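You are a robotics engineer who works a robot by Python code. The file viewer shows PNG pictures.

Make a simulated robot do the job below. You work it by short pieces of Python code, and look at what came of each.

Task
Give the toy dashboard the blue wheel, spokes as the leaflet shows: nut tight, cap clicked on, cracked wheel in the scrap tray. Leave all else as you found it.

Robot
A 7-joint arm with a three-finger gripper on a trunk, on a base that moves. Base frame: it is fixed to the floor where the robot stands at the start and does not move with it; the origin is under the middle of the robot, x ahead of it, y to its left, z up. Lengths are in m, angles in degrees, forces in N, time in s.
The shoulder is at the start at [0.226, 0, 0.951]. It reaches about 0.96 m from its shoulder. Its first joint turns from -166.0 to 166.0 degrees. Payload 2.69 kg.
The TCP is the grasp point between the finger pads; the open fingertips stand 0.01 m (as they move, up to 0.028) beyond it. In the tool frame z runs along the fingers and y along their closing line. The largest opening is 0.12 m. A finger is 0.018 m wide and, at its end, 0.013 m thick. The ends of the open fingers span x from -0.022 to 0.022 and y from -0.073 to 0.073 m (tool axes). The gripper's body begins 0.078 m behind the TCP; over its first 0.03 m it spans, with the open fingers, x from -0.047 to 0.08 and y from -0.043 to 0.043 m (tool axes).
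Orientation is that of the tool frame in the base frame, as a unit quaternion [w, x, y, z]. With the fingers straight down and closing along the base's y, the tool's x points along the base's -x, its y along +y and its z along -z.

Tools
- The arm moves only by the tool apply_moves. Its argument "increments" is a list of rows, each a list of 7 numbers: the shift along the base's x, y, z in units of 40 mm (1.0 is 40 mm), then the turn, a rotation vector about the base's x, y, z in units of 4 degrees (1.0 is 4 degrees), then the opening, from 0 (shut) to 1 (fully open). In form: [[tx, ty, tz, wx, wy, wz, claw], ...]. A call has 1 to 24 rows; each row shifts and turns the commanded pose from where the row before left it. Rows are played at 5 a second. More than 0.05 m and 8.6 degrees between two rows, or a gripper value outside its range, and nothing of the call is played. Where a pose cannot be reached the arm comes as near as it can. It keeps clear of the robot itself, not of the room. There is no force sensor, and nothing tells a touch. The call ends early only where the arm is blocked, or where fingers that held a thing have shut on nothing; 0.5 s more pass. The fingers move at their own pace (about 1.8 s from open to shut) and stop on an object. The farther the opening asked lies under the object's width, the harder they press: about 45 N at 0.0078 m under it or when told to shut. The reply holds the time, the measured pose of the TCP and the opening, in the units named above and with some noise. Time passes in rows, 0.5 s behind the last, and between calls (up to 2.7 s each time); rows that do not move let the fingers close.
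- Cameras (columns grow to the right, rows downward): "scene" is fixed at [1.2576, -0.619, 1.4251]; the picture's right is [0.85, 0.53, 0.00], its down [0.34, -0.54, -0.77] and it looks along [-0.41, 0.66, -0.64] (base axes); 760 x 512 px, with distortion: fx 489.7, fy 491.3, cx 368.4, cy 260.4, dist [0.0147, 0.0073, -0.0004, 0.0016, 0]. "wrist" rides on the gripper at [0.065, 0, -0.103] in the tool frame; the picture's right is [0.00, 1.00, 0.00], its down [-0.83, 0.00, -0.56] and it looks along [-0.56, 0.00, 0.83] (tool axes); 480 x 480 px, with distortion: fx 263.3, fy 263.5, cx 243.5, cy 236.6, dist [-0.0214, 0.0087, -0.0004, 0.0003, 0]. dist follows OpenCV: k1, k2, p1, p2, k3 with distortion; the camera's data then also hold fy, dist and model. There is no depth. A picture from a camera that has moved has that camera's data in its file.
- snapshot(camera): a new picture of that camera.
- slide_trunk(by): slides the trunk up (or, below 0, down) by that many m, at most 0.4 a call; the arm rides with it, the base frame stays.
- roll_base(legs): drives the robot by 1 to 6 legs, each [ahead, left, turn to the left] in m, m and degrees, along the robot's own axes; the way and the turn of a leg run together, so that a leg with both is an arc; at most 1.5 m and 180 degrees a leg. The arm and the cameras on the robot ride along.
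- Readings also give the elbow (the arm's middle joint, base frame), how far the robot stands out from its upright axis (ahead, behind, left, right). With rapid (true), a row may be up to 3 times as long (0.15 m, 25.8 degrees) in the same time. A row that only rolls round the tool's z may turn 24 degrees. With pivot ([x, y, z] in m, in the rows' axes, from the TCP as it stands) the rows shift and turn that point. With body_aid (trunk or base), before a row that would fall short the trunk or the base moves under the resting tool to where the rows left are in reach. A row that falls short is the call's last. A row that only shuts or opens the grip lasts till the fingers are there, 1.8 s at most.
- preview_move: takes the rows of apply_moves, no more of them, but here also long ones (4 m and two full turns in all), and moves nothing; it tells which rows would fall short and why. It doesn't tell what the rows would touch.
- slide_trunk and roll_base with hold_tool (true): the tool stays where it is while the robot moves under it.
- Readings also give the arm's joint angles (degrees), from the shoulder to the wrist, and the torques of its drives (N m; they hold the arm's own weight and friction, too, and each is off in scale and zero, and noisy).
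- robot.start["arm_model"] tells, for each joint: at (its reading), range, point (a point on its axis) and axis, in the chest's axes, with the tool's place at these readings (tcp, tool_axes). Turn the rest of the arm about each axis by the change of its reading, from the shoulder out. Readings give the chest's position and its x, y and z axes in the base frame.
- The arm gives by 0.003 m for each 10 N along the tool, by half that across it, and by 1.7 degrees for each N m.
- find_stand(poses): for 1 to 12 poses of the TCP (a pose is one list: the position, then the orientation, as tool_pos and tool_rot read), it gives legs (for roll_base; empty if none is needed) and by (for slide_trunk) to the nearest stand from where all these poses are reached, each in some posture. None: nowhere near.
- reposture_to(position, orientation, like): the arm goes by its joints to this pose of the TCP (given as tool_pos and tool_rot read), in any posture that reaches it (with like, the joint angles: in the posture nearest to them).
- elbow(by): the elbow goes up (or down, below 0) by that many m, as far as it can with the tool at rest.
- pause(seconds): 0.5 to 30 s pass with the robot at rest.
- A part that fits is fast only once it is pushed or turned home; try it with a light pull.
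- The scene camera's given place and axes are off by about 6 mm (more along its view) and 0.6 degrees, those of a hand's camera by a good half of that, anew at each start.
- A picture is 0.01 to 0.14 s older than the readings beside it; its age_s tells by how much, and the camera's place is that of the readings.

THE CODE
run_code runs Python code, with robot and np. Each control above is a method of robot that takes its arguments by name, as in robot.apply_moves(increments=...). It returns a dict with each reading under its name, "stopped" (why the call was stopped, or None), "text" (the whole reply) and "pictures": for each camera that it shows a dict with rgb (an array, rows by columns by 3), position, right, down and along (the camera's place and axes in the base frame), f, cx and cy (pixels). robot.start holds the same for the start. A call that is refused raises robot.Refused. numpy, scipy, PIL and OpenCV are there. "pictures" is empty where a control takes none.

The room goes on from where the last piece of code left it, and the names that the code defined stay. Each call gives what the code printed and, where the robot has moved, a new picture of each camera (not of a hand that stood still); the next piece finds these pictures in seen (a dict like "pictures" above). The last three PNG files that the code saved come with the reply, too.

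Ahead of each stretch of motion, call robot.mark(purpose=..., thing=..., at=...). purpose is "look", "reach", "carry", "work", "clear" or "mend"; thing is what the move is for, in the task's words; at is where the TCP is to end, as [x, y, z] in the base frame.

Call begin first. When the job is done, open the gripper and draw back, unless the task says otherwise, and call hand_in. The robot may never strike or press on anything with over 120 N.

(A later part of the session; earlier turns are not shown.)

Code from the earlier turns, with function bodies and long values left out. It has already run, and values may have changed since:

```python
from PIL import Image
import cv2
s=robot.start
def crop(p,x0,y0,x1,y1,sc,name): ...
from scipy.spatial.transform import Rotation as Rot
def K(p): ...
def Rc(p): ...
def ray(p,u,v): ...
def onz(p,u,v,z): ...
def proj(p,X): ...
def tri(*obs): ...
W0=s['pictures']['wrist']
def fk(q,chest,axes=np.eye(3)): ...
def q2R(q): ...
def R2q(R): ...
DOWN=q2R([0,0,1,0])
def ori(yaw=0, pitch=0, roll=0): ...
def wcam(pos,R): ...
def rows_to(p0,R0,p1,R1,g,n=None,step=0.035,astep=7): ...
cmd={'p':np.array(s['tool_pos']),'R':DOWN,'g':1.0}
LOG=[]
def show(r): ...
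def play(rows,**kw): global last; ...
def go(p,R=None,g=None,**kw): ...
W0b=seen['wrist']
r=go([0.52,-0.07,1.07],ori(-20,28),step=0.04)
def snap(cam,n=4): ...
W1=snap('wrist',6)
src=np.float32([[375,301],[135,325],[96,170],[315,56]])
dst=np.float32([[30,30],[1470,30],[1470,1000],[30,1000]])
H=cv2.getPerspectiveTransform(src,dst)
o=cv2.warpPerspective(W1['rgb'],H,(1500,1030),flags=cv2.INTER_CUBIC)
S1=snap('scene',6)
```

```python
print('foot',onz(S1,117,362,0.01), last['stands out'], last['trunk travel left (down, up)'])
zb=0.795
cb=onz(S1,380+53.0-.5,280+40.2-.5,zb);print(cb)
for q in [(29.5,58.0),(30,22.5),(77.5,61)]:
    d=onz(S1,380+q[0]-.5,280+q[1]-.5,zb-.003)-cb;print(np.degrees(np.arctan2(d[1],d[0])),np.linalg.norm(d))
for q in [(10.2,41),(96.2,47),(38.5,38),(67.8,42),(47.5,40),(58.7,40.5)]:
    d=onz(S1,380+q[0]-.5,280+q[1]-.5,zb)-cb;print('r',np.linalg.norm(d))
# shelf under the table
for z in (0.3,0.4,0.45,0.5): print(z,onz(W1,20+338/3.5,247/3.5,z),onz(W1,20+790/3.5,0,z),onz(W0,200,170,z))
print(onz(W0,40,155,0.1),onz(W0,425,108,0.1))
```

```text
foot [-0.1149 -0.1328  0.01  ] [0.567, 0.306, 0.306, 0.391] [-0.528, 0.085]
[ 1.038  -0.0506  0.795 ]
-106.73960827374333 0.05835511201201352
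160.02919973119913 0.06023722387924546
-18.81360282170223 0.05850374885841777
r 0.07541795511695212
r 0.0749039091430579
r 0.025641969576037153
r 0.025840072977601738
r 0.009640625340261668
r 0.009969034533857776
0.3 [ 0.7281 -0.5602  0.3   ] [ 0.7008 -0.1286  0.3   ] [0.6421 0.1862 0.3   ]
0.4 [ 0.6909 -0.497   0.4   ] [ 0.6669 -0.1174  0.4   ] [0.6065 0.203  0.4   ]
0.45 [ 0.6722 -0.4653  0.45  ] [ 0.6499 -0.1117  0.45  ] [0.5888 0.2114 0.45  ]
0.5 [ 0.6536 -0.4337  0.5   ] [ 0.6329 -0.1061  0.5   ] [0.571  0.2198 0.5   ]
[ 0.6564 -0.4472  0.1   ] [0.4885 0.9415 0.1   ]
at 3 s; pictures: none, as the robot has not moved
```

```python
def sync(r):
    cmd['p']=np.array(r['tool_pos']);cmd['R']=q2R(r['tool_rot'])
robot.mark(purpose='reach',thing='cap',at=[0.683,0.417,0.97])
r=robot.slide_trunk(by=0.083);show(r)
r=robot.roll_base(legs=[[0.24,-0.03,0]]);show(r);last=r;sync(r)
print(r['text'])
print(robot.preview_move(increments=rows_to(cmd['p'],cmd['R'],[0.68,0.42,1.02],ori(-83),0.6))['text'])
```

```text
stopped None | t 4.4 pos [0.5197, -0.0696, 1.1517] rot [0.24, 0.167, 0.955, -0.04] gap 0.12
 q [84.8, 111.4, -33.0, 128.3, -63.2, 108.7, -103.2] 
 tau [-0.4, 9.72, 4.96, -6.97, -0.69, -0.21, -0.17] elbow [0.2759, -0.3211, 1.1877] chest [0.1259, -0.0011, 1.0336]
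stopped None | t 7.3 pos [0.7539, -0.0988, 1.1525] rot [0.24, 0.167, 0.955, -0.04] gap 0.12
 q [78.8, 107.8, -31.8, 128.3, -65.3, 114.7, -100.0] 
 tau [0.09, 9.9, 4.5, -6.3, -0.78, -0.28, -0.09] elbow [0.5453, -0.3544, 1.1728] chest [0.3595, -0.0299, 1.0334]
time: 7.3
tool_pos: [0.7539, -0.0988, 1.1525]
tool_rot: [0.24, 0.167, 0.955, -0.04]
finger_gap: 0.12
joint angles: [78.8, 107.8, -31.8, 128.3, -65.3, 114.7, -100.0]
joint torques: [0.09, 9.9, 4.5, -6.3, -0.78, -0.28, -0.09]
elbow: [0.5453, -0.3544, 1.1728]
trunk travel left (down, up): [-0.611, 0.002]
robot x, y, heading: [0.2346, -0.0255, 0.1]
stands out: [0.567, 0.306, 0.306, 0.388]
chest position: [0.3595, -0.0299, 1.0334]
chest axes: [[1.0, 0.0026, -0.0002], [-0.0026, 1.0, 0.0], [0.0002, 0.0, 1.0]]
every row is in reach
at 7 s; pictures: scene, wrist
```

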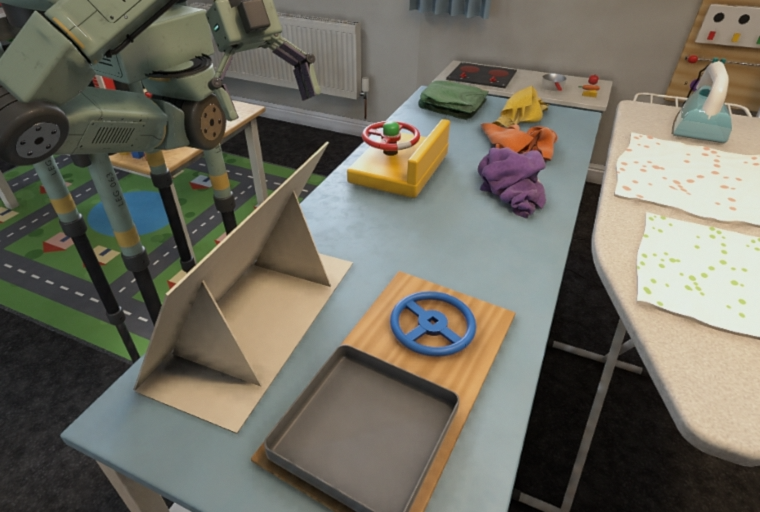

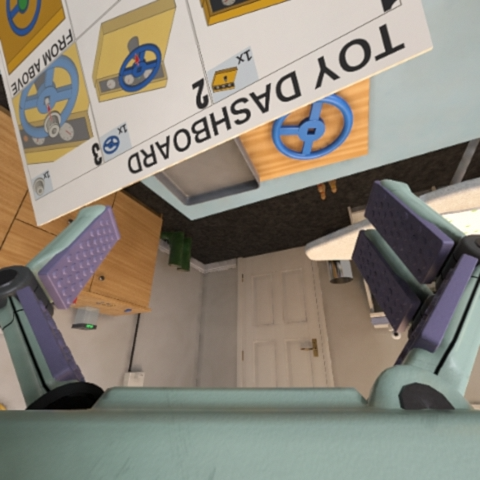

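```python
def snap(cam,n=6):
    rs=[robot.snapshot(camera=cam) for _ in range(n)];ps=[r['pictures'][cam] for r in rs]
    p=dict(ps[0]);p['rgbf']=np.mean([q['rgb'] for q in ps],0);p['rgb']=p['rgbf'].round().astype(np.uint8)
    for k in('position','right','down','along'):p[k]=np.mean([q[k] for q in ps],0)
    p['raw']=[{k:v for k,v in r.items() if k!='pictures'} for r in rs]
    p['rawcam']=[{k:v for k,v in q.items() if k!='rgb'} for q in ps]
    return p
W2=snap('wrist',8)
print(W2['raw'][0])
for r,c in zip(W2['raw'],W2['rawcam']): print(r.get('tool_pos'),r.get('tool_rot'),c['position'],c['right'],c['along'])
for W,r in((W0,s),(W1,LOG[0]),(W2,last)):
    M=q2R(r['tool_rot']).as_matrix();print(M.T@(W['position']-r['tool_pos']),M.T@W['right'],M.T@W['along'])
pn=wcam([0,0,0],Rot.identity())
P=np.array([[.009,-.06,.01],[-.009,-.06,.01],[.022,.06,.01],[.004,.06,.01],[-.004,.06,.01],[-.022,.06,.01]])
def big(p,x0,y0,x1,y1,sc):
    return np.array(Image.fromarray(p['rgb']).crop((x0,y0,x1,y1)).resize((int((x1-x0)*sc),int((y1-y0)*sc)),Image.BICUBIC))
def dots(im,uv,x0,y0,sc,col=(255,0,0),r=2):
    for u,v in uv: cv2.circle(im,(int(round((u+.5-x0)*sc-.5)),int(round((v+.5-y0)*sc-.5))),r,col,-1)
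uv=proj(pn,P);print(uv)
a=big(W2,20,170,160,350,5);dots(a,uv,20,170,5);b=big(W2,330,170,470,350,5);dots(b,uv,330,170,5)
Image.fromarray(np.hstack([a,b])).save('a.png')
crop(W2,140,70,390,230,5,'b.png')
```

```text
{'stopped': None, 'text': 'taken', 'taken': ''}
None None [ 0.6524 -0.063   1.2125] [0.3345 0.9424 0.0023] [ 0.831  -0.2938 -0.4724]
None None [ 0.6524 -0.063   1.2125] [0.3345 0.9424 0.0023] [ 0.831  -0.2938 -0.4724]
None None [ 0.6524 -0.063   1.2125] [0.3345 0.9424 0.0023] [ 0.831  -0.2938 -0.4724]
None None [ 0.6524 -0.063   1.2125] [0.3345 0.9424 0.0023] [ 0.831  -0.2938 -0.4724]
None None [ 0.6524 -0.063   1.2125] [0.3345 0.9424 0.0023] [ 0.831  -0.2938 -0.4724]
None None [ 0.6524 -0.063   1.2125] [0.3345 0.9424 0.0023] [ 0.831  -0.2938 -0.4724]
None None [ 0.6524 -0.063   1.2125] [0.3345 0.9424 0.0023] [ 0.831  -0.2938 -0.4724]
None None [ 0.6524 -0.063   1.2125] [0.3345 0.9424 0.0023] [ 0.831  -0.2938 -0.4724]
[ 0.0647 -0.0009 -0.1033] [ 0.0059  1.     -0.0002] [-0.5553  0.0034  0.8316]
[ 0.0646 -0.001  -0.1041] [0.0022 1.     0.0031] [-0.5556 -0.0014  0.8315]
[ 0.0665 -0.0004 -0.1037] [ 0.0044  1.     -0.0007] [-0.5539  0.003   0.8326]
[[117.8327 202.6547]
 [127.0376 234.2274]
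 [376.8571 176.5415]
 [366.5801 211.9   ]
 [362.4852 225.9249]
 [354.1638 254.2994]]
at 7 s; pictures: a.png, b.png
```

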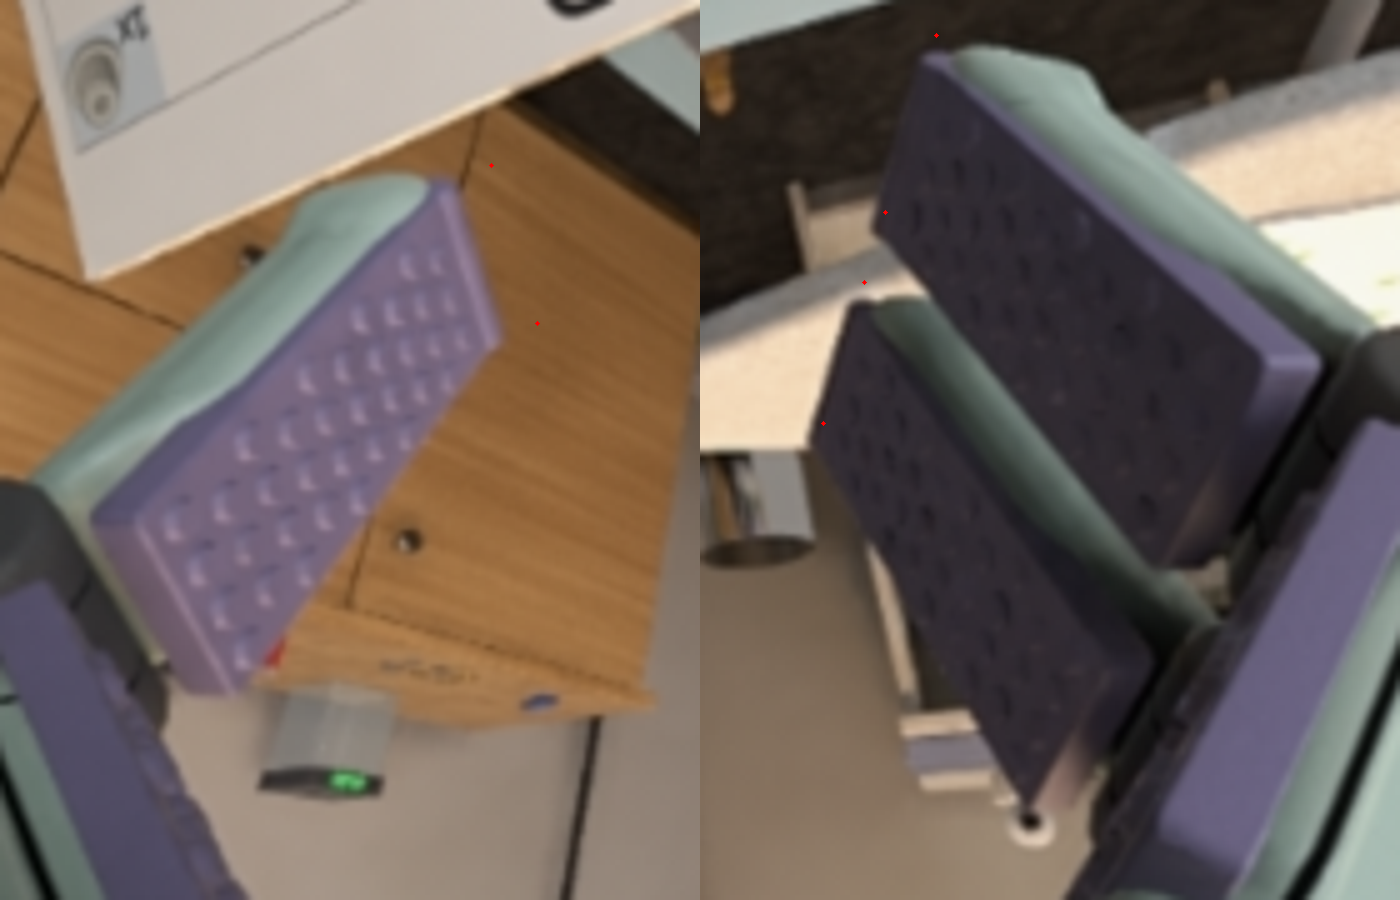

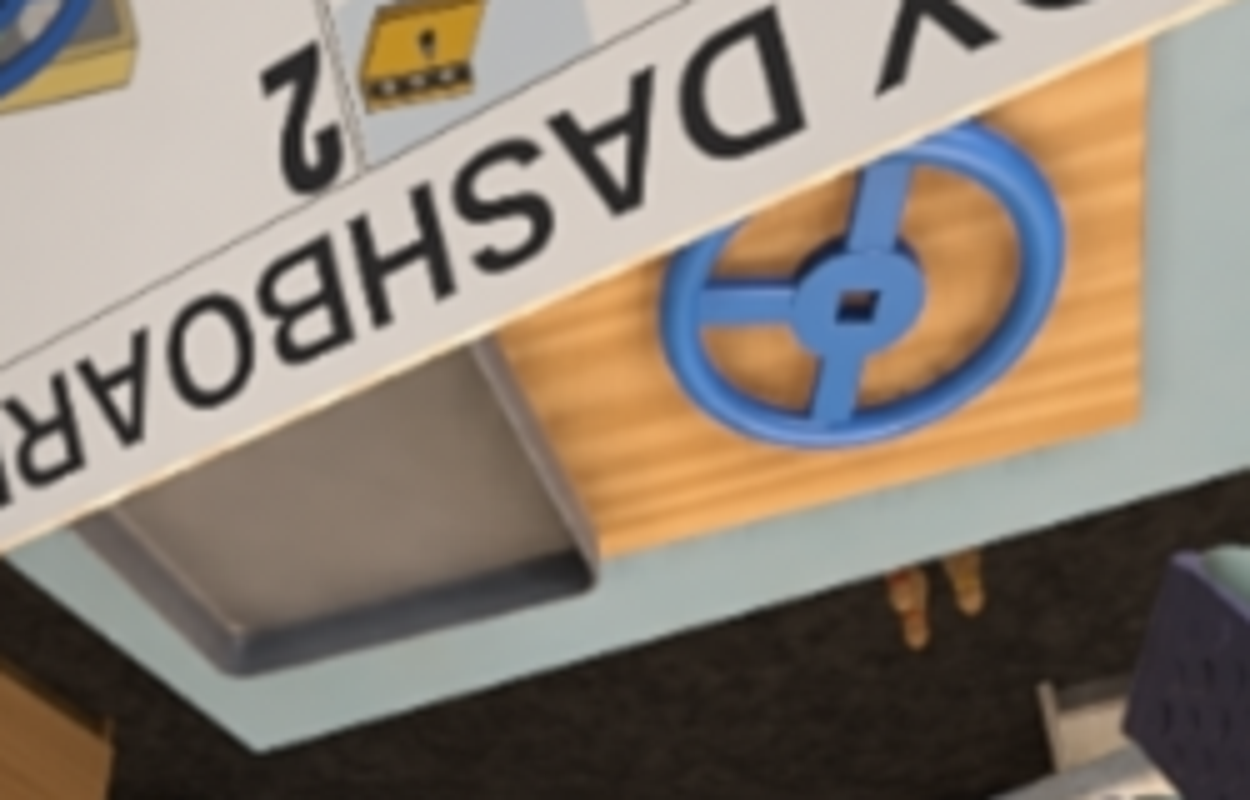

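```python
from scipy.interpolate import CubicSpline
from scipy.spatial.transform import Slerp
def rounded(pts,rad):
    pts=[np.array(p,float) for p in pts];out=[pts[0]]
    for i in range(1,len(pts)-1):
        a,b,c=pts[i-1],pts[i],pts[i+1];rr=rad[i-1] if hasattr(rad,'__len__') else rad
        la,lc=np.linalg.norm(b-a),np.linalg.norm(c-b)
        p0=b+(a-b)/la*min(rr,la*(0.5 if i>1 else 0.8));p2=b+(c-b)/lc*min(rr,lc*(0.5 if i<len(pts)-2 else 0.8))
        for t in np.linspace(0,1,20): out.append((1-t)**2*p0+2*t*(1-t)*b+t*t*p2)
    out.append(pts[-1]);return np.array(out)
def path_rows(pts,R1=None,g1=None,rad=0.06,step=0.04,astep=8.0,rot=(0,1),grip=(0,1),dyaw=None,ramp=0.25):
    P=rounded([cmd['p']]+list(pts),rad);L=np.r_[0,np.cumsum(np.linalg.norm(np.diff(P,axis=0),axis=1))]
    rv=np.array([0,0,dyaw],float) if dyaw is not None else (np.zeros(3) if R1 is None else np.degrees((R1*cmd['R'].inv()).as_rotvec()))
    g0=cmd['g'];g1=g0 if g1 is None else g1
    for n in range(2,200):
        t=(np.arange(n)+.5)/n;v=np.minimum(1,np.minimum(t,1-t)/ramp+0.15);u=np.r_[0,np.cumsum(v)]/v.sum()
        X=np.stack([np.interp(u*L[-1],L,P[:,k]) for k in range(3)],1)
        w=np.clip((u-rot[0])/(rot[1]-rot[0]),0,1);gg=np.clip((u-grip[0])/(grip[1]-grip[0]),0,1)
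        if np.linalg.norm(np.diff(X,axis=0),axis=1).max()<=step and np.diff(w).max()*np.linalg.norm(rv)<=astep:break
    return [[*((X[i+1]-X[i])/0.04),*(rv*(w[i+1]-w[i])/4),g0+(g1-g0)*gg[i+1]] for i in range(n)]
rows=path_rows([[0.72,0.30,1.14],[0.683,0.417,0.98]],ori(-120),0.6,rad=0.15,step=0.046,astep=8.3,grip=(0.4,0.9))
print(len(rows),robot.preview_move(increments=rows)['text'])
robot.mark(purpose='reach',thing='cap',at=[0.683,0.417,0.895])
r=play(rows)
W3=snap('wrist');S3=snap('scene')
crop(W3,90,0,400,300,4,'a.png')
```

```text
16 would fall short: row 6, 7, 8 (row 6: joint 2, 6 at its end (1 is at the shoulder); short by 0.023 m and 4.0 degrees; another posture of the arm reaches the last pose; with body_aid the robot looks for a place from which the rows are in reach)
stopped None | t 8.8 pos [0.7376, 0.0699, 1.1457] rot [0.182, 0.412, 0.892, -0.03] gap 0.12
 q [48.7, 123.8, -44.2, 120.8, -54.9, 115.3, -43.1] 
 tau [0.13, 7.75, 5.05, -6.74, -0.65, 0.09, -0.17] elbow [0.6676, -0.2271, 1.2554] chest [0.3598, -0.0302, 1.0343]
at 9 s; pictures: scene, wrist, a.png
```

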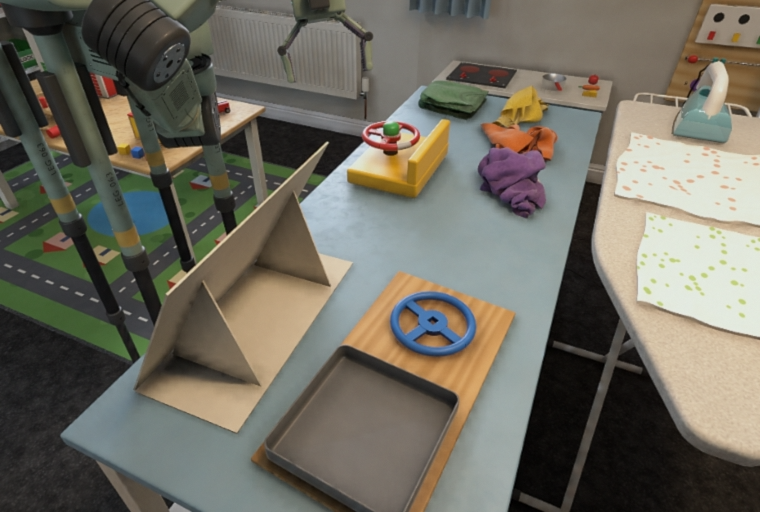

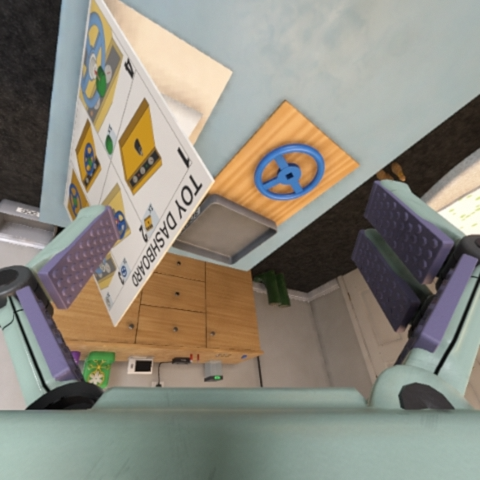

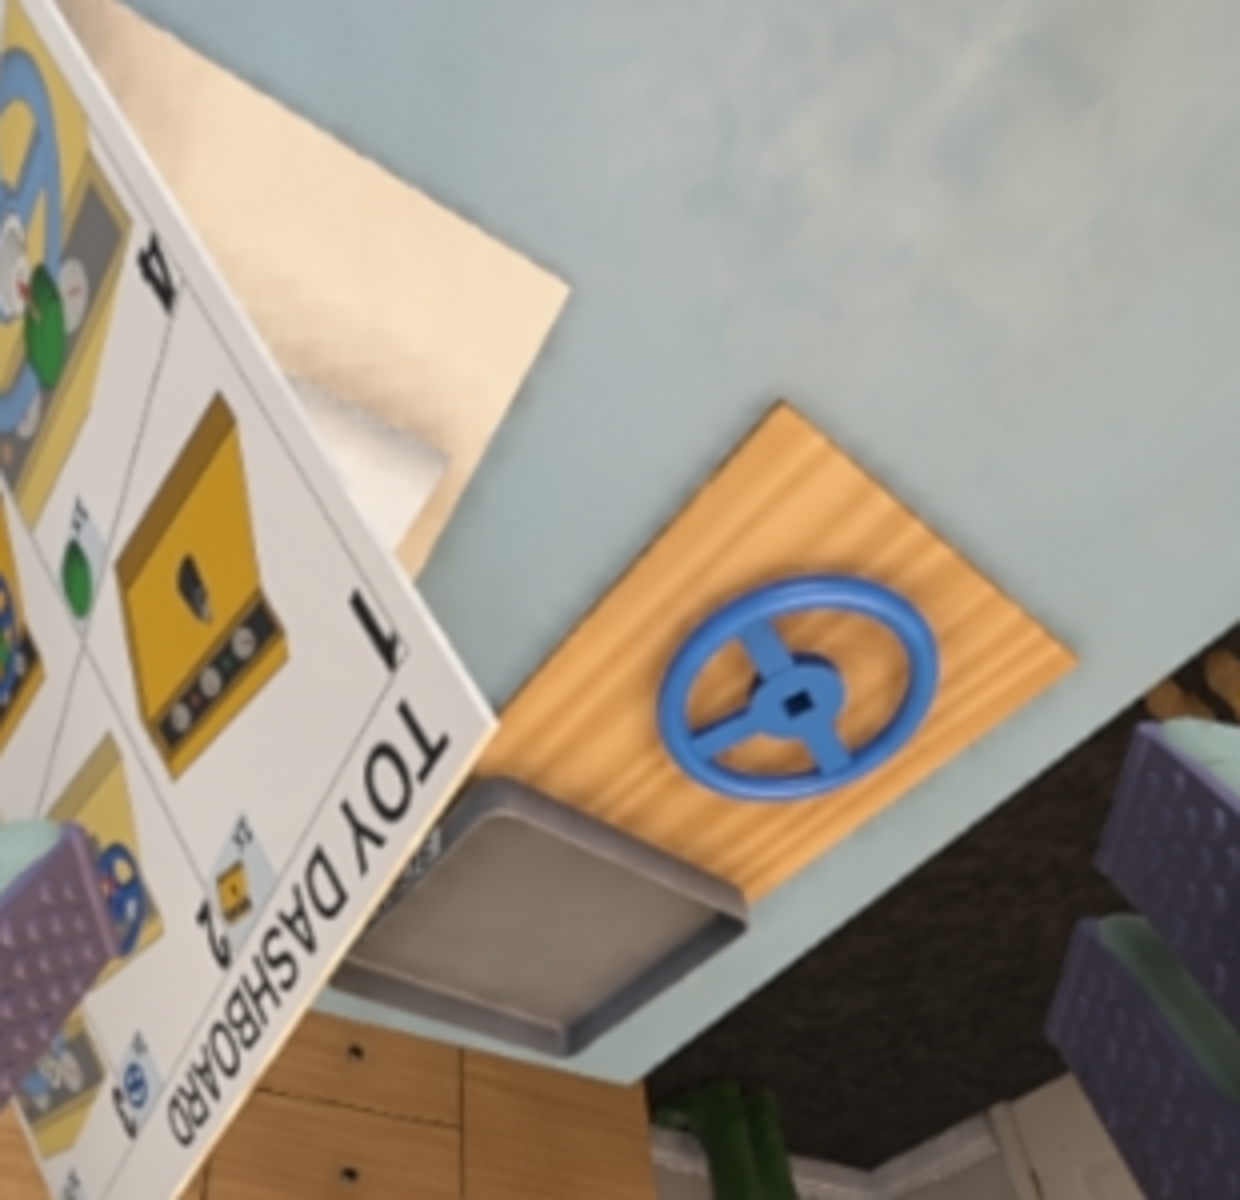

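```python
print(last['text'][:400])
sync(last);cmd['g']=1.0
def play(rows,check=True,**kw):
    global last
    for i in range(0,len(rows),24):
        ch=[[float(x) for x in row] for row in rows[i:i+24]]
        if check:
            t=robot.preview_move(increments=ch)['text']
            if not t.startswith('every row'): raise RuntimeError(t)
        r=robot.apply_moves(increments=ch,**kw); last=r; LOG.append(r)
        for row in ch:
            cmd['p']=cmd['p']+np.array(row[:3])*0.04; cmd['R']=Rot.from_rotvec(np.radians(np.array(row[3:6])*4))*cmd['R']; cmd['g']=row[6]
        e=np.array(r['tool_pos'])-cmd['p'];ea=np.degrees((q2R(r['tool_rot'])*cmd['R'].inv()).as_rotvec())
        if r['stopped'] or not r['text'].startswith('time'): print('NOTE',r['text'].split('time:')[0],r['stopped'])
        if r['stopped']: break
    show(r);print(' err mm',(e*1000).round(1),'deg',ea.round(2)); return r
rows=path_rows([[0.683,0.417,0.98]],ori(-120),0.6,step=0.046,astep=8.3,grip=(0.2,0.9))
r=play(rows)
W4=snap('wrist');S4=snap('scene')
crop(W4,90,0,400,300,4,'a.png')
```

```text
time: 8.8
tool_pos: [0.7376, 0.0699, 1.1457]
tool_rot: [0.182, 0.412, 0.892, -0.03]
finger_gap: 0.12
joint angles: [48.7, 123.8, -44.2, 120.8, -54.9, 115.3, -43.1]
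joint torques: [0.13, 7.75, 5.05, -6.74, -0.65, 0.09, -0.17]
elbow: [0.6676, -0.2271, 1.2554]
out of reach, approached as far as the arm can: row 6 (row 6: joint 2, 6 at its end (1 is at the shoulder); short by 0.031 m and 6.0 degrees)

stopped None | t 11.4 pos [0.6855, 0.4215, 0.9782] rot [0.003, 0.867, 0.499, 0.002] gap 0.0715
 q [-12.2, 110.5, -81.6, 96.0, -68.9, 95.9, 51.2] 
 tau [0.29, 15.29, 9.41, -3.1, -0.18, -0.09, -0.07] elbow [0.7827, 0.0764, 1.1653] chest [0.3596, -0.0298, 1.0347]
 err mm [ 2.5  4.5 -1.8] deg [-0.18 -0.37 -0.16]
at 11 s; pictures: scene, wrist, a.png
```

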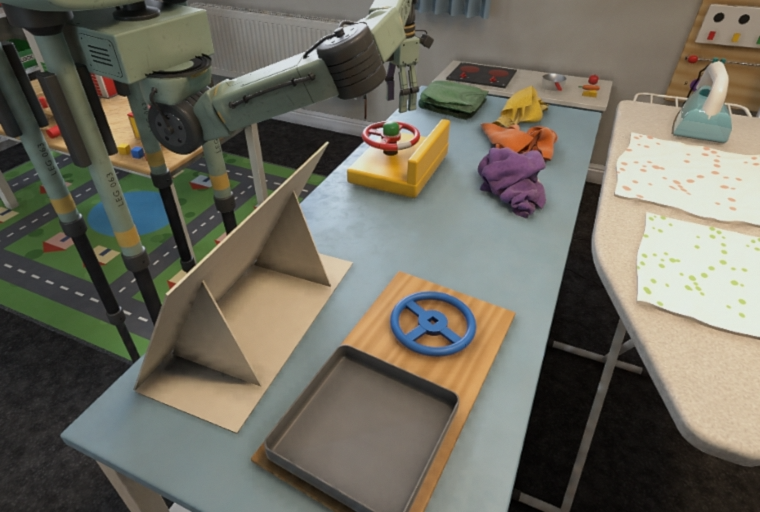

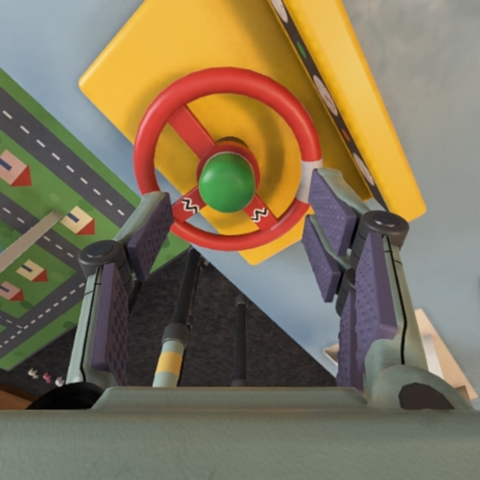

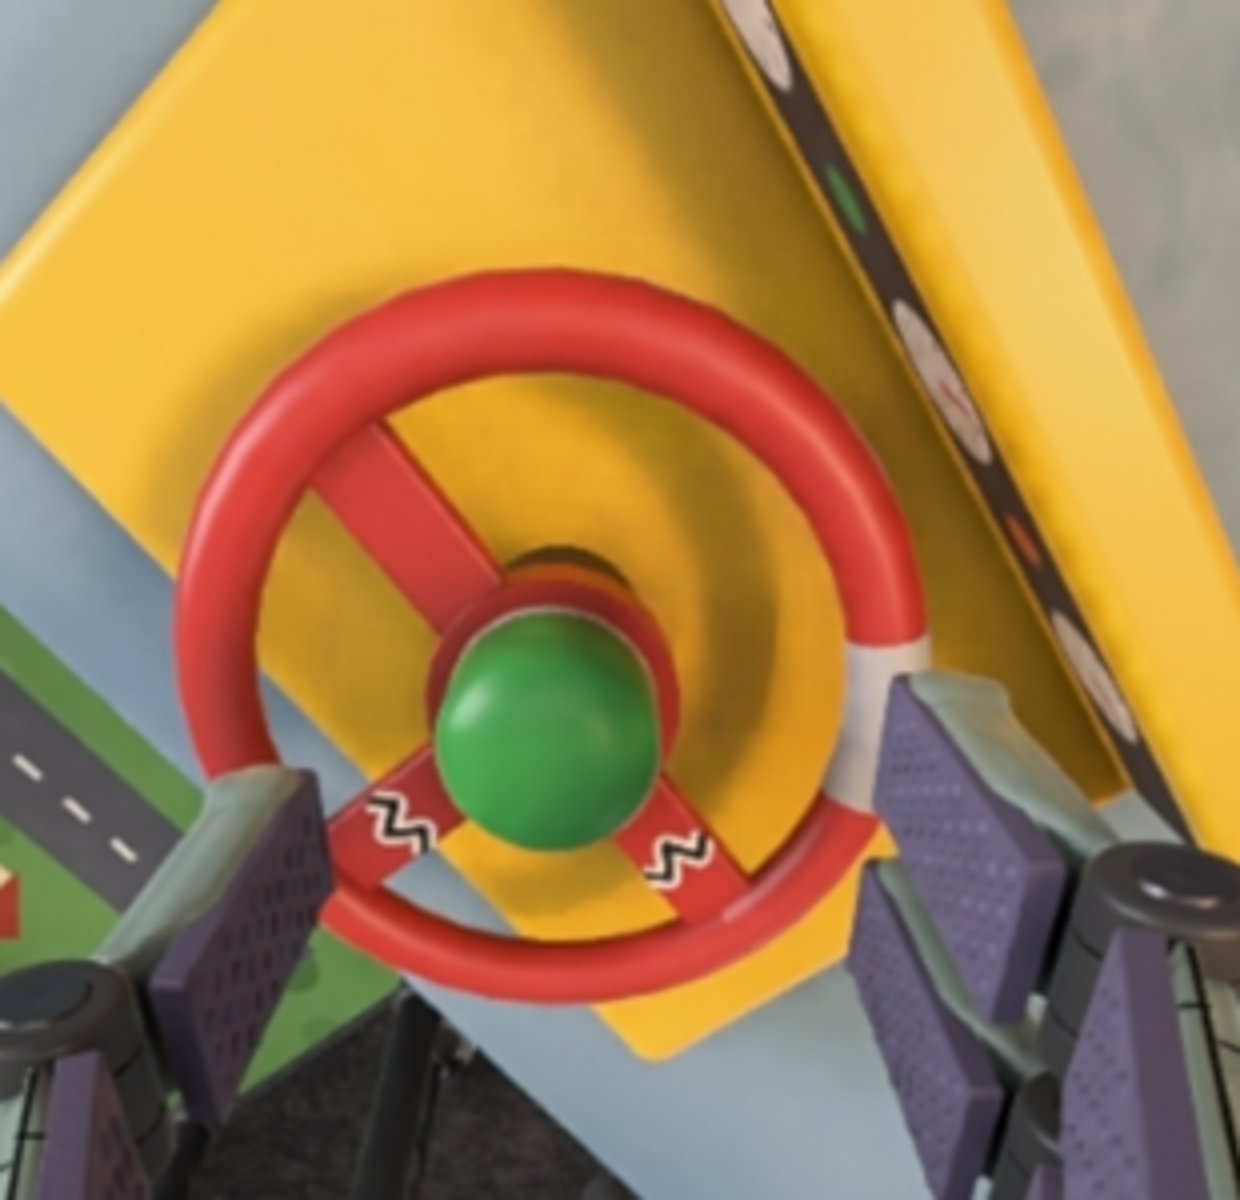

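```python
from scipy.optimize import least_squares
from scipy.ndimage import map_coordinates, gaussian_filter1d
MOUNT_R=np.array([[0,1,0],[-0.8316,0,-0.5553],[-0.5553,0,0.8316]]);u_,_,vt_=np.linalg.svd(MOUNT_R);MOUNT_R=u_@vt_;MOUNT_P=np.array([0.065,0,-0.103])
def toolpose(W):
    M=Rc(W).T@MOUNT_R;return np.array(W['position'])-M@MOUNT_P,Rot.from_matrix(M)
print(toolpose(W4)[0],R2q(toolpose(W4)[1]),[c['position'] for c in W4['rawcam']],seen['wrist']['position'])
def adj(p,d):
    q={k:v for k,v in p.items()};R=Rc(p)
    q['position']=np.array(p['position'])+R.T@np.array(d[:3]);R2=Rot.from_rotvec(d[3:6]).as_matrix().T@R
    q['right'],q['down'],q['along']=R2;return q
def rays(p,uv):
    q=cv2.undistortPoints(np.array(uv,float).reshape(-1,1,2),K(p),np.array(p['dist'],float))[:,0]
    d=np.c_[q,np.ones(len(q))]@Rc(p);return np.array(p['position'],float),d/np.linalg.norm(d,axis=1)[:,None]
def basis(n):
    n=np.array(n,float)/np.linalg.norm(n);a=np.cross([0,1,0],n);a/=np.linalg.norm(a);return a,np.cross(n,a),n
def circ(c,n,R,th):
    a,b,_=basis(n);return np.array(c)+R*(np.cos(th)[:,None]*a+np.sin(th)[:,None]*b)
def torus_sil(p,c,n,R,r,th,side):
    a,b,n=basis(n);C=circ(c,n,R,th);T=-np.sin(th)[:,None]*a+np.cos(th)[:,None]*b;rad=(C-c)/R
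    V=np.array(p['position'])-C;V=V-T*(V*T).sum(1)[:,None];D=np.linalg.norm(V,axis=1)[:,None];V/=D
    N=np.cross(T,V);N*=np.sign((N*rad).sum(1))[:,None]*side
    return C+r*(N*np.sqrt(1-(r/D)**2)+V*r/D)
def edges(p,fn,th,w=4,thr=8):
    uv=proj(p,fn(p,th));t=proj(p,fn(p,th+1e-3))-uv;t/=np.linalg.norm(t,axis=1)[:,None];nn=np.c_[t[:,1],-t[:,0]]
    img=p.get('rgbf',p['rgb']).astype(float);ss=np.arange(-w-1,w+1.01,0.1);out=[];ok=[]
    for u,n in zip(uv,nn):
        xy=u+ss[:,None]*n
        pr=np.stack([map_coordinates(img[...,k],[xy[:,1],xy[:,0]],order=1,mode='nearest') for k in range(3)],1)
        g=np.linalg.norm(gaussian_filter1d(pr,6,axis=0,order=1,mode='nearest'),axis=1)*10;i=10+np.argmax(g[10:-10])
        out.append(xy[i]);ok.append(g[i]>thr and 10<i<len(g)-11 and 2<xy[i,0]<img.shape[1]-3 and 2<xy[i,1]<img.shape[0]-3)
    ok=np.array(ok);return th[ok],np.array(out)[ok],nn[ok]
def eres(p,fn,E): return ((proj(p,fn(p,E[0]))-E[1])*E[2]).sum(1)
dW=np.array([0.0018,-0.0016,0.0024,0.002,0.002,0]);dS=np.zeros(6)
# rough fit from hand-picked outer ring points
p4=np.array([[550,268],[175,620],[925,640],[550,1003],[270,385],[830,400],[780,930],[340,935]])/4+[90-.5,-.5]
p0=np.array([[590,290],[281,515],[853,460],[520,664],[360,375],[770,345],[760,590]])/5+[200-.5,240-.5]
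TH=np.linspace(0,2*np.pi,720)
def f(x):
    o=[]
    for W,pp in((W4,p4),(W0,p0)):
        W=adj(W,dW);uv=proj(W,torus_sil(W,x[:3],[x[3],x[4],1],x[5],0.007,TH,1));o+=list(np.min(np.linalg.norm(uv[None]-pp[:,None],axis=2),1))
    return o
x=least_squares(f,[0.68,0.417,0.865,0,0,0.068],x_scale=[.01,.01,.01,.1,.1,.01]);print(x.x,np.round(x.fun,1));xr=x.x
```

```text
[0.6845 0.4197 0.979 ] [np.float64(0.002517026640359162), np.float64(0.866175299503623), np.float64(0.49973147415574526), np.float64(0.0015712558117969623)] [array([0.7165, 0.4763, 1.082 ]), array([0.7165, 0.4763, 1.082 ]), array([0.7165, 0.4763, 1.082 ]), array([0.7165, 0.4763, 1.082 ]), array([0.7165, 0.4763, 1.082 ]), array([0.7165, 0.4763, 1.082 ])] [0.7165 0.4763 1.082 ]
[0.6696 0.4138 0.869  0.0238 0.0139 0.0686] [0.5 0.7 0.7 0.3 0.4 0.2 0.2 0.1 1.6 0.6 0.  0.4 0.5 1.9 0.9]
at 11 s; pictures: none, as the robot has not moved
```

```python
def tfn(c,R,r,side,n=(0,0,1)): return lambda p,th: torus_sil(p,np.array(c),n,R,r,th,side)
th=np.linspace(0,2*np.pi,90,endpoint=False)
print(tri((adj(W2,dW),140+858/5-.5,70+306/5-.5),(adj(W3,dW),90+797/4-.5,703/4-.5),(S1,432.5,319.7)))
W0['rgbf']=(W0['rgb'].astype(float)+W0b['rgb'])/2
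def ringobs(p,c0,R=0.068,r=0.007,w=4):
    # fit ring freely in one view, return edge points
    x=np.r_[c0,r]
    for ww in (w+2,w,2,2):
        E=[edges(p,tfn(x[:3],R,x[3],sd),th,ww) for sd in(1,-1)]
        f=lambda x:np.concatenate([eres(p,tfn(x[:3],R,x[3],sd),e) for sd,e in zip((1,-1),E)]+[[(x[3]-r)/0.0003]])
        x=least_squares(f,x,loss='cauchy',f_scale=0.4,x_scale=0.001).x
    out=[]
    for sd,e in zip((1,-1),E):
        k=np.abs(eres(p,tfn(x[:3],R,x[3],sd),e))<0.7;out.append(tuple(a[k] for a in e))
    print(x,[len(e[0]) for e in out]);return out
OB={}
OB['r0']=ringobs(adj(W0,dW),xr[:3],w=2);OB['r4']=ringobs(adj(W4,dW),xr[:3])
OB['rS']=ringobs(S1,onz(S1,345+46-.5,105+30.3-.5,0.869),w=1.5)
OB['b2']=ringobs(adj(W2,dW),onz(adj(W2,dW),311.5,129.5,0.79),w=2);OB['b3']=ringobs(adj(W3,dW),onz(adj(W3,dW),289,173,0.79),w=2);OB['bS']=ringobs(S1,onz(S1,432.5,322,0.79),w=2)
ims=[]
for k,p,box,sc in (('r0',W0,(245,285,385,385),5),('r4',W4,(115,60,345,260),3),('rS',S1,(355,112,425,162),10),('b3',W3,(245,135,335,205),7)):
    a=big(p,*box,sc)
    for e in OB[k]:dots(a,e[1],box[0],box[1],sc,(0,255,0))
    b=np.zeros((600,700,3),np.uint8);b[:a.shape[0],:a.shape[1]]=a[:600,:700];ims.append(b)
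Image.fromarray(np.vstack([np.hstack(ims[:2]),np.hstack(ims[2:])])).save('a.png')
```

```text
(array([ 1.0319, -0.0523,  0.7889]), [0.0027, 0.0049, 0.0074])
[0.671  0.4147 0.8674 0.0076] [83, 47]
[0.6694 0.4136 0.8704 0.0077] [68, 75]
[0.6788 0.4251 0.8612 0.0065] [63, 43]
[ 1.0254 -0.054   0.7892  0.0078] [71, 63]
[ 1.0271 -0.0546  0.7876  0.0077] [85, 69]
[ 1.0366 -0.0466  0.786   0.0077] [82, 76]
at 11 s; pictures: a.png
```

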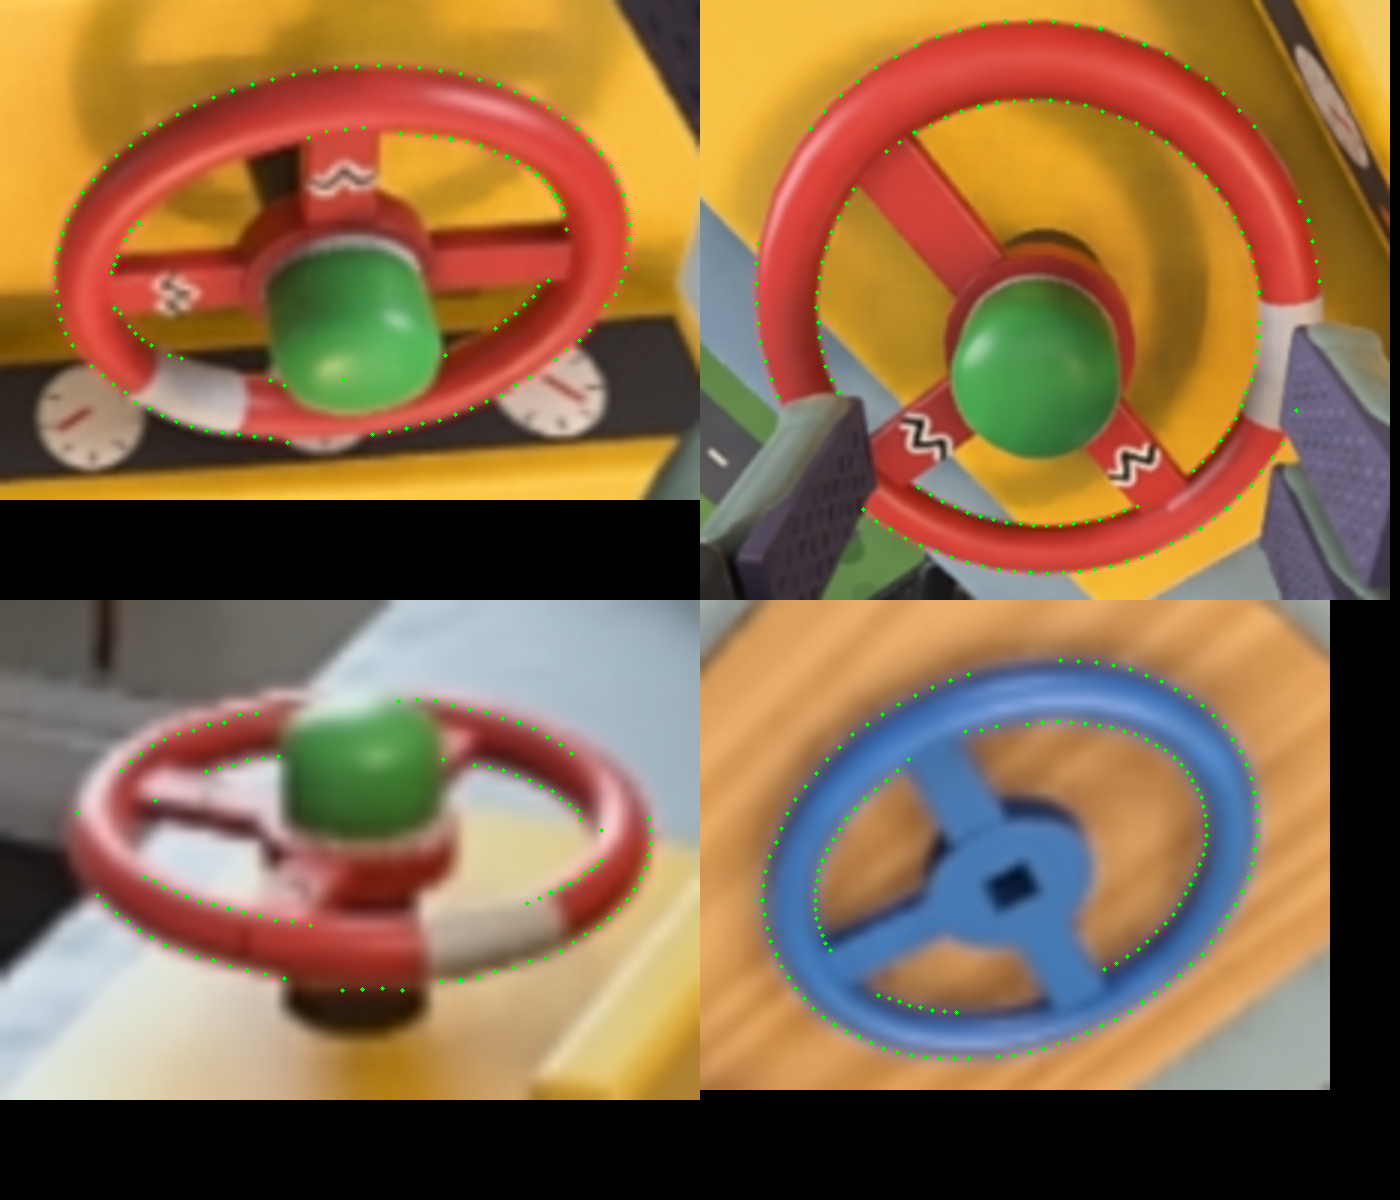

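```python
pn=wcam([0,0,0],Rot.identity())
TIP3=P.copy();TIPUV=np.array([[458,186],[500,345]])/5+[19.5,169.5];TIPUV=np.vstack([TIPUV,np.array([[222,55],[172,230],[148,303],[108,440]])/5+[329.5,169.5]])
VW={'r0':W0,'r4':W4,'b2':W2,'b3':W3,'rS':S1,'bS':S1}
def fb(x):
    d=x[:6];ds=x[6:12];cr=x[12:15];cbb=x[15:18];R,r=x[18:20];o=[]
    for k,E in OB.items():
        p=adj(VW[k],ds if k[1]=='S' else d);c=cr if k[0]=='r' else cbb
        for sd,e in zip((1,-1),E):o.append(eres(p,tfn(c,R,r,sd),e)/1.5)
    o.append((proj(adj(pn,d),TIP3+[0,0,x[20]])-TIPUV).ravel()/1.0)
    o+= [d[:3]/0.003,d[3:]/0.005,ds[:3]/0.007,ds[3:]/0.01,[x[20]/0.001]]
    return np.concatenate(o)
x=least_squares(fb,np.r_[dW,dS,0.67,0.414,0.869,1.026,-0.054,0.788,0.068,0.0075,0],x_scale=0.001);sdv=np.sqrt(np.diag(np.linalg.inv(x.jac.T@x.jac)))
print(x.x);print(sdv);dW=x.x[:6];dS=x.x[6:12];CR=x.x[12:15];CB=x.x[15:18]
print(proj(adj(pn,dW),TIP3+[0,0,x.x[20]])-TIPUV)
# finger tips at gap .0715
def onplane(p,uv,ax,val):
    o,d=rays(p,uv);return o+d*((val-o[ax])/d[:,ax])[:,None]
pt=adj(pn,dW)
uv=np.array([[315,772],[335,885],[893,678],[875,800],[864,862],[846,965],[188,985],[1062,875]])/4+[89.5,-.5]
for q,xx in zip(uv,[.009,-.009,.022,.004,-.004,-.022,.009,.022]):print(onplane(pt,[q],0,xx))
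def ring(im,p,c,R,box,sc,col): 
    uv=proj(p,circ(c,(0,0,1),R,np.linspace(0,2*np.pi,60)));dots(im,uv,box[0],box[1],sc,col,1)
ims=[]
for p,box,sc in ((adj(W0,dW),(285,315,345,375),10),(adj(W4,dW),(190,135,265,220),8),(adj(S1,dS),(372,115,412,160),15)):
    a=big(p,*box,sc)
    for R,z,col in ((0.025,0.874,(0,255,255)),(0.019,0.878,(255,255,255)),(0.019,0.898,(0,0,255))): ring(a,p,[CR[0],CR[1],z],R,box,sc,col)
    b=np.zeros((680,600,3),np.uint8);b[:a.shape[0],:a.shape[1]]=a[:680,:600];ims.append(b)
Image.fromarray(np.hstack(ims)).save('a.png')
```

```text
[ 0.0022 -0.0027  0.0016 -0.0067  0.0004  0.0019 -0.0074 -0.0014 -0.0033  0.0044 -0.0063  0.0036  0.6694  0.4133  0.872   1.0257 -0.0552  0.7943
  0.0678  0.0076 -0.0004]
[0.0004 0.0006 0.0008 0.002  0.0015 0.002  0.0039 0.0038 0.0032 0.0031 0.004  0.0038 0.0003 0.0002 0.0012 0.0008 0.0008 0.0018 0.0002 0.0001 0.0009]
[[-0.1913  0.0971]
 [ 1.4145 -0.0978]
 [ 0.1602 -0.4716]
 [-0.1207  0.0851]
 [ 0.5954 -0.4565]
 [ 0.3189  0.5074]]
[[ 0.009  -0.0366  0.0252]]
[[-0.009  -0.0371  0.027 ]]
[[0.022  0.0359 0.0235]]
[[0.004  0.0368 0.0269]]
[[-0.004   0.0359  0.0244]]
[[-0.022   0.0359  0.0257]]
[[ 0.009  -0.0374 -0.0215]]
[[ 0.022   0.0397 -0.0239]]
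at 11 s; pictures: a.png
```

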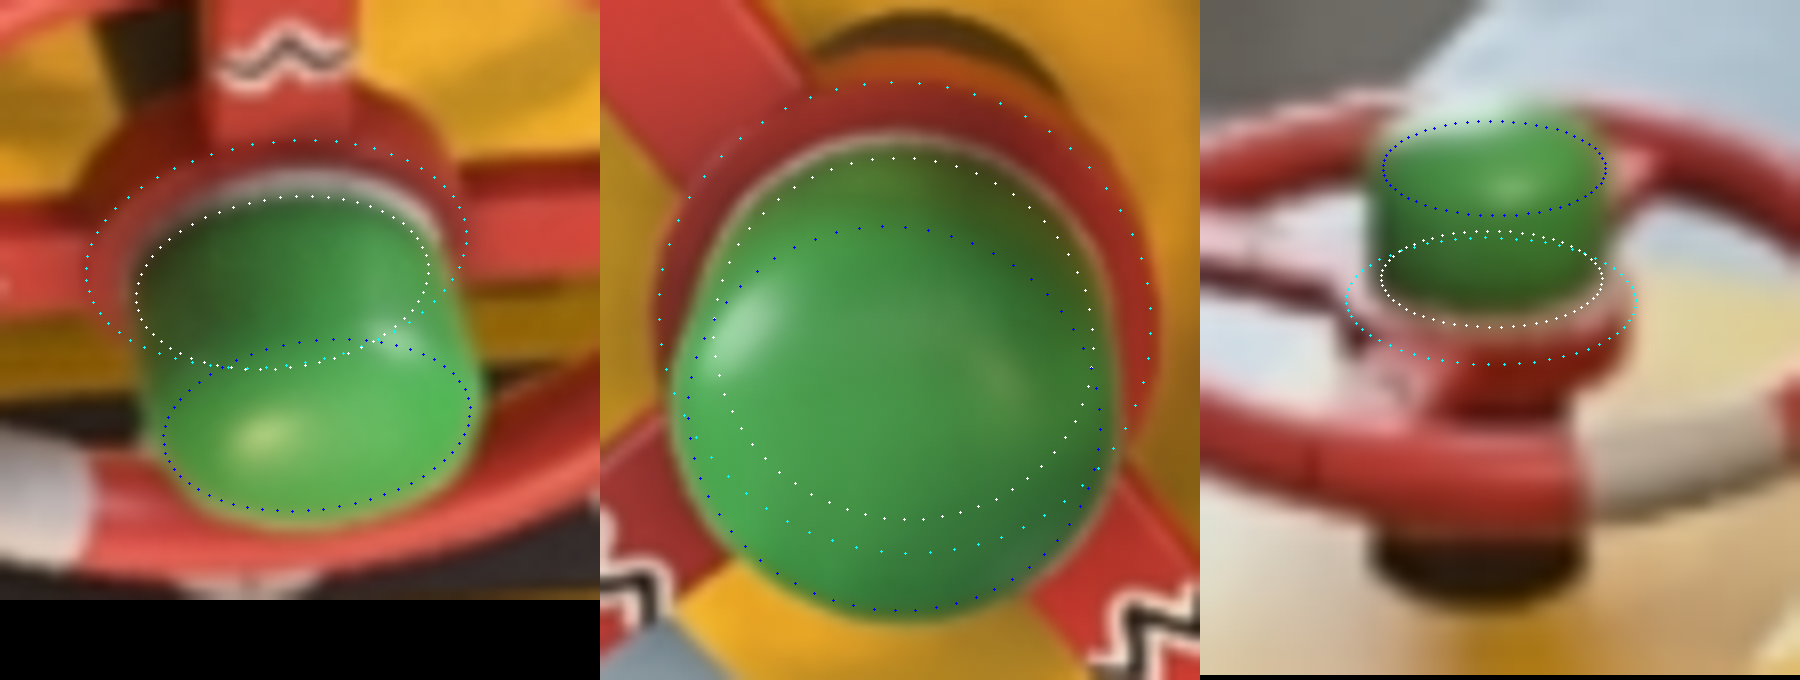

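```python
cmd['p'],cmd['R']=toolpose(W4)
def G(w): return w/0.12
def tp(W):
    p,R=toolpose(W);print('cam-derived tool',p,'err mm',((p-cmd['p'])*1000).round(1),'deg',np.degrees((R*cmd['R'].inv()).as_rotvec()).round(2))
robot.mark(purpose='reach',thing='cap',at=[CR[0],CR[1],0.912])
r=play(path_rows([[CR[0],CR[1],0.945],[CR[0],CR[1],0.912]],ori(-120),G(0.06),rad=0.02,step=0.02,rot=(0,0.6),grip=(0,0.6)))
W5=snap('wrist');tp(W5)
OB['r5']=ringobs(adj(W5,dW),CR,R=0.0678,r=0.0076);VW['r5']=W5
box=(90,70,400,370);p=adj(W5,dW);a=big(p,*box,4)
for e in OB['r5']:dots(a,e[1],box[0],box[1],4,(0,255,0))
for R,z,col in ((0.025,0.876,(0,255,255)),(0.0207,0.880,(255,255,255)),(0.0207,0.897,(0,0,255))): ring(a,p,[CR[0],CR[1],z],R,box,4,col)
Image.fromarray(a).save('a.png')
S5=snap('scene');crop(S5,350,85,440,170,11,'b.png')
```

```text
stopped None | t 12.8 pos [0.6701, 0.414, 0.911] rot [-0.002, 0.867, 0.498, 0.003] gap 0.0597
 q [-10.9, 106.4, -86.2, 103.6, -73.4, 89.4, 55.4] 
 tau [-0.13, 15.06, 9.27, -3.29, -0.21, -0.15, -0.09] elbow [0.791, 0.0723, 1.1409] chest [0.3596, -0.03, 1.0347]
 err mm [ 0.7  0.7 -1. ] deg [ 0.37 -0.18 -0.25]
cam-derived tool [0.6697 0.4128 0.9119] err mm [ 0.2 -0.5 -0.1] deg [ 0.43 -0.1  -0.03]
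[0.6693 0.4142 0.872  0.0078] [56, 63]
at 13 s; pictures: scene, wrist, a.png, b.png
```

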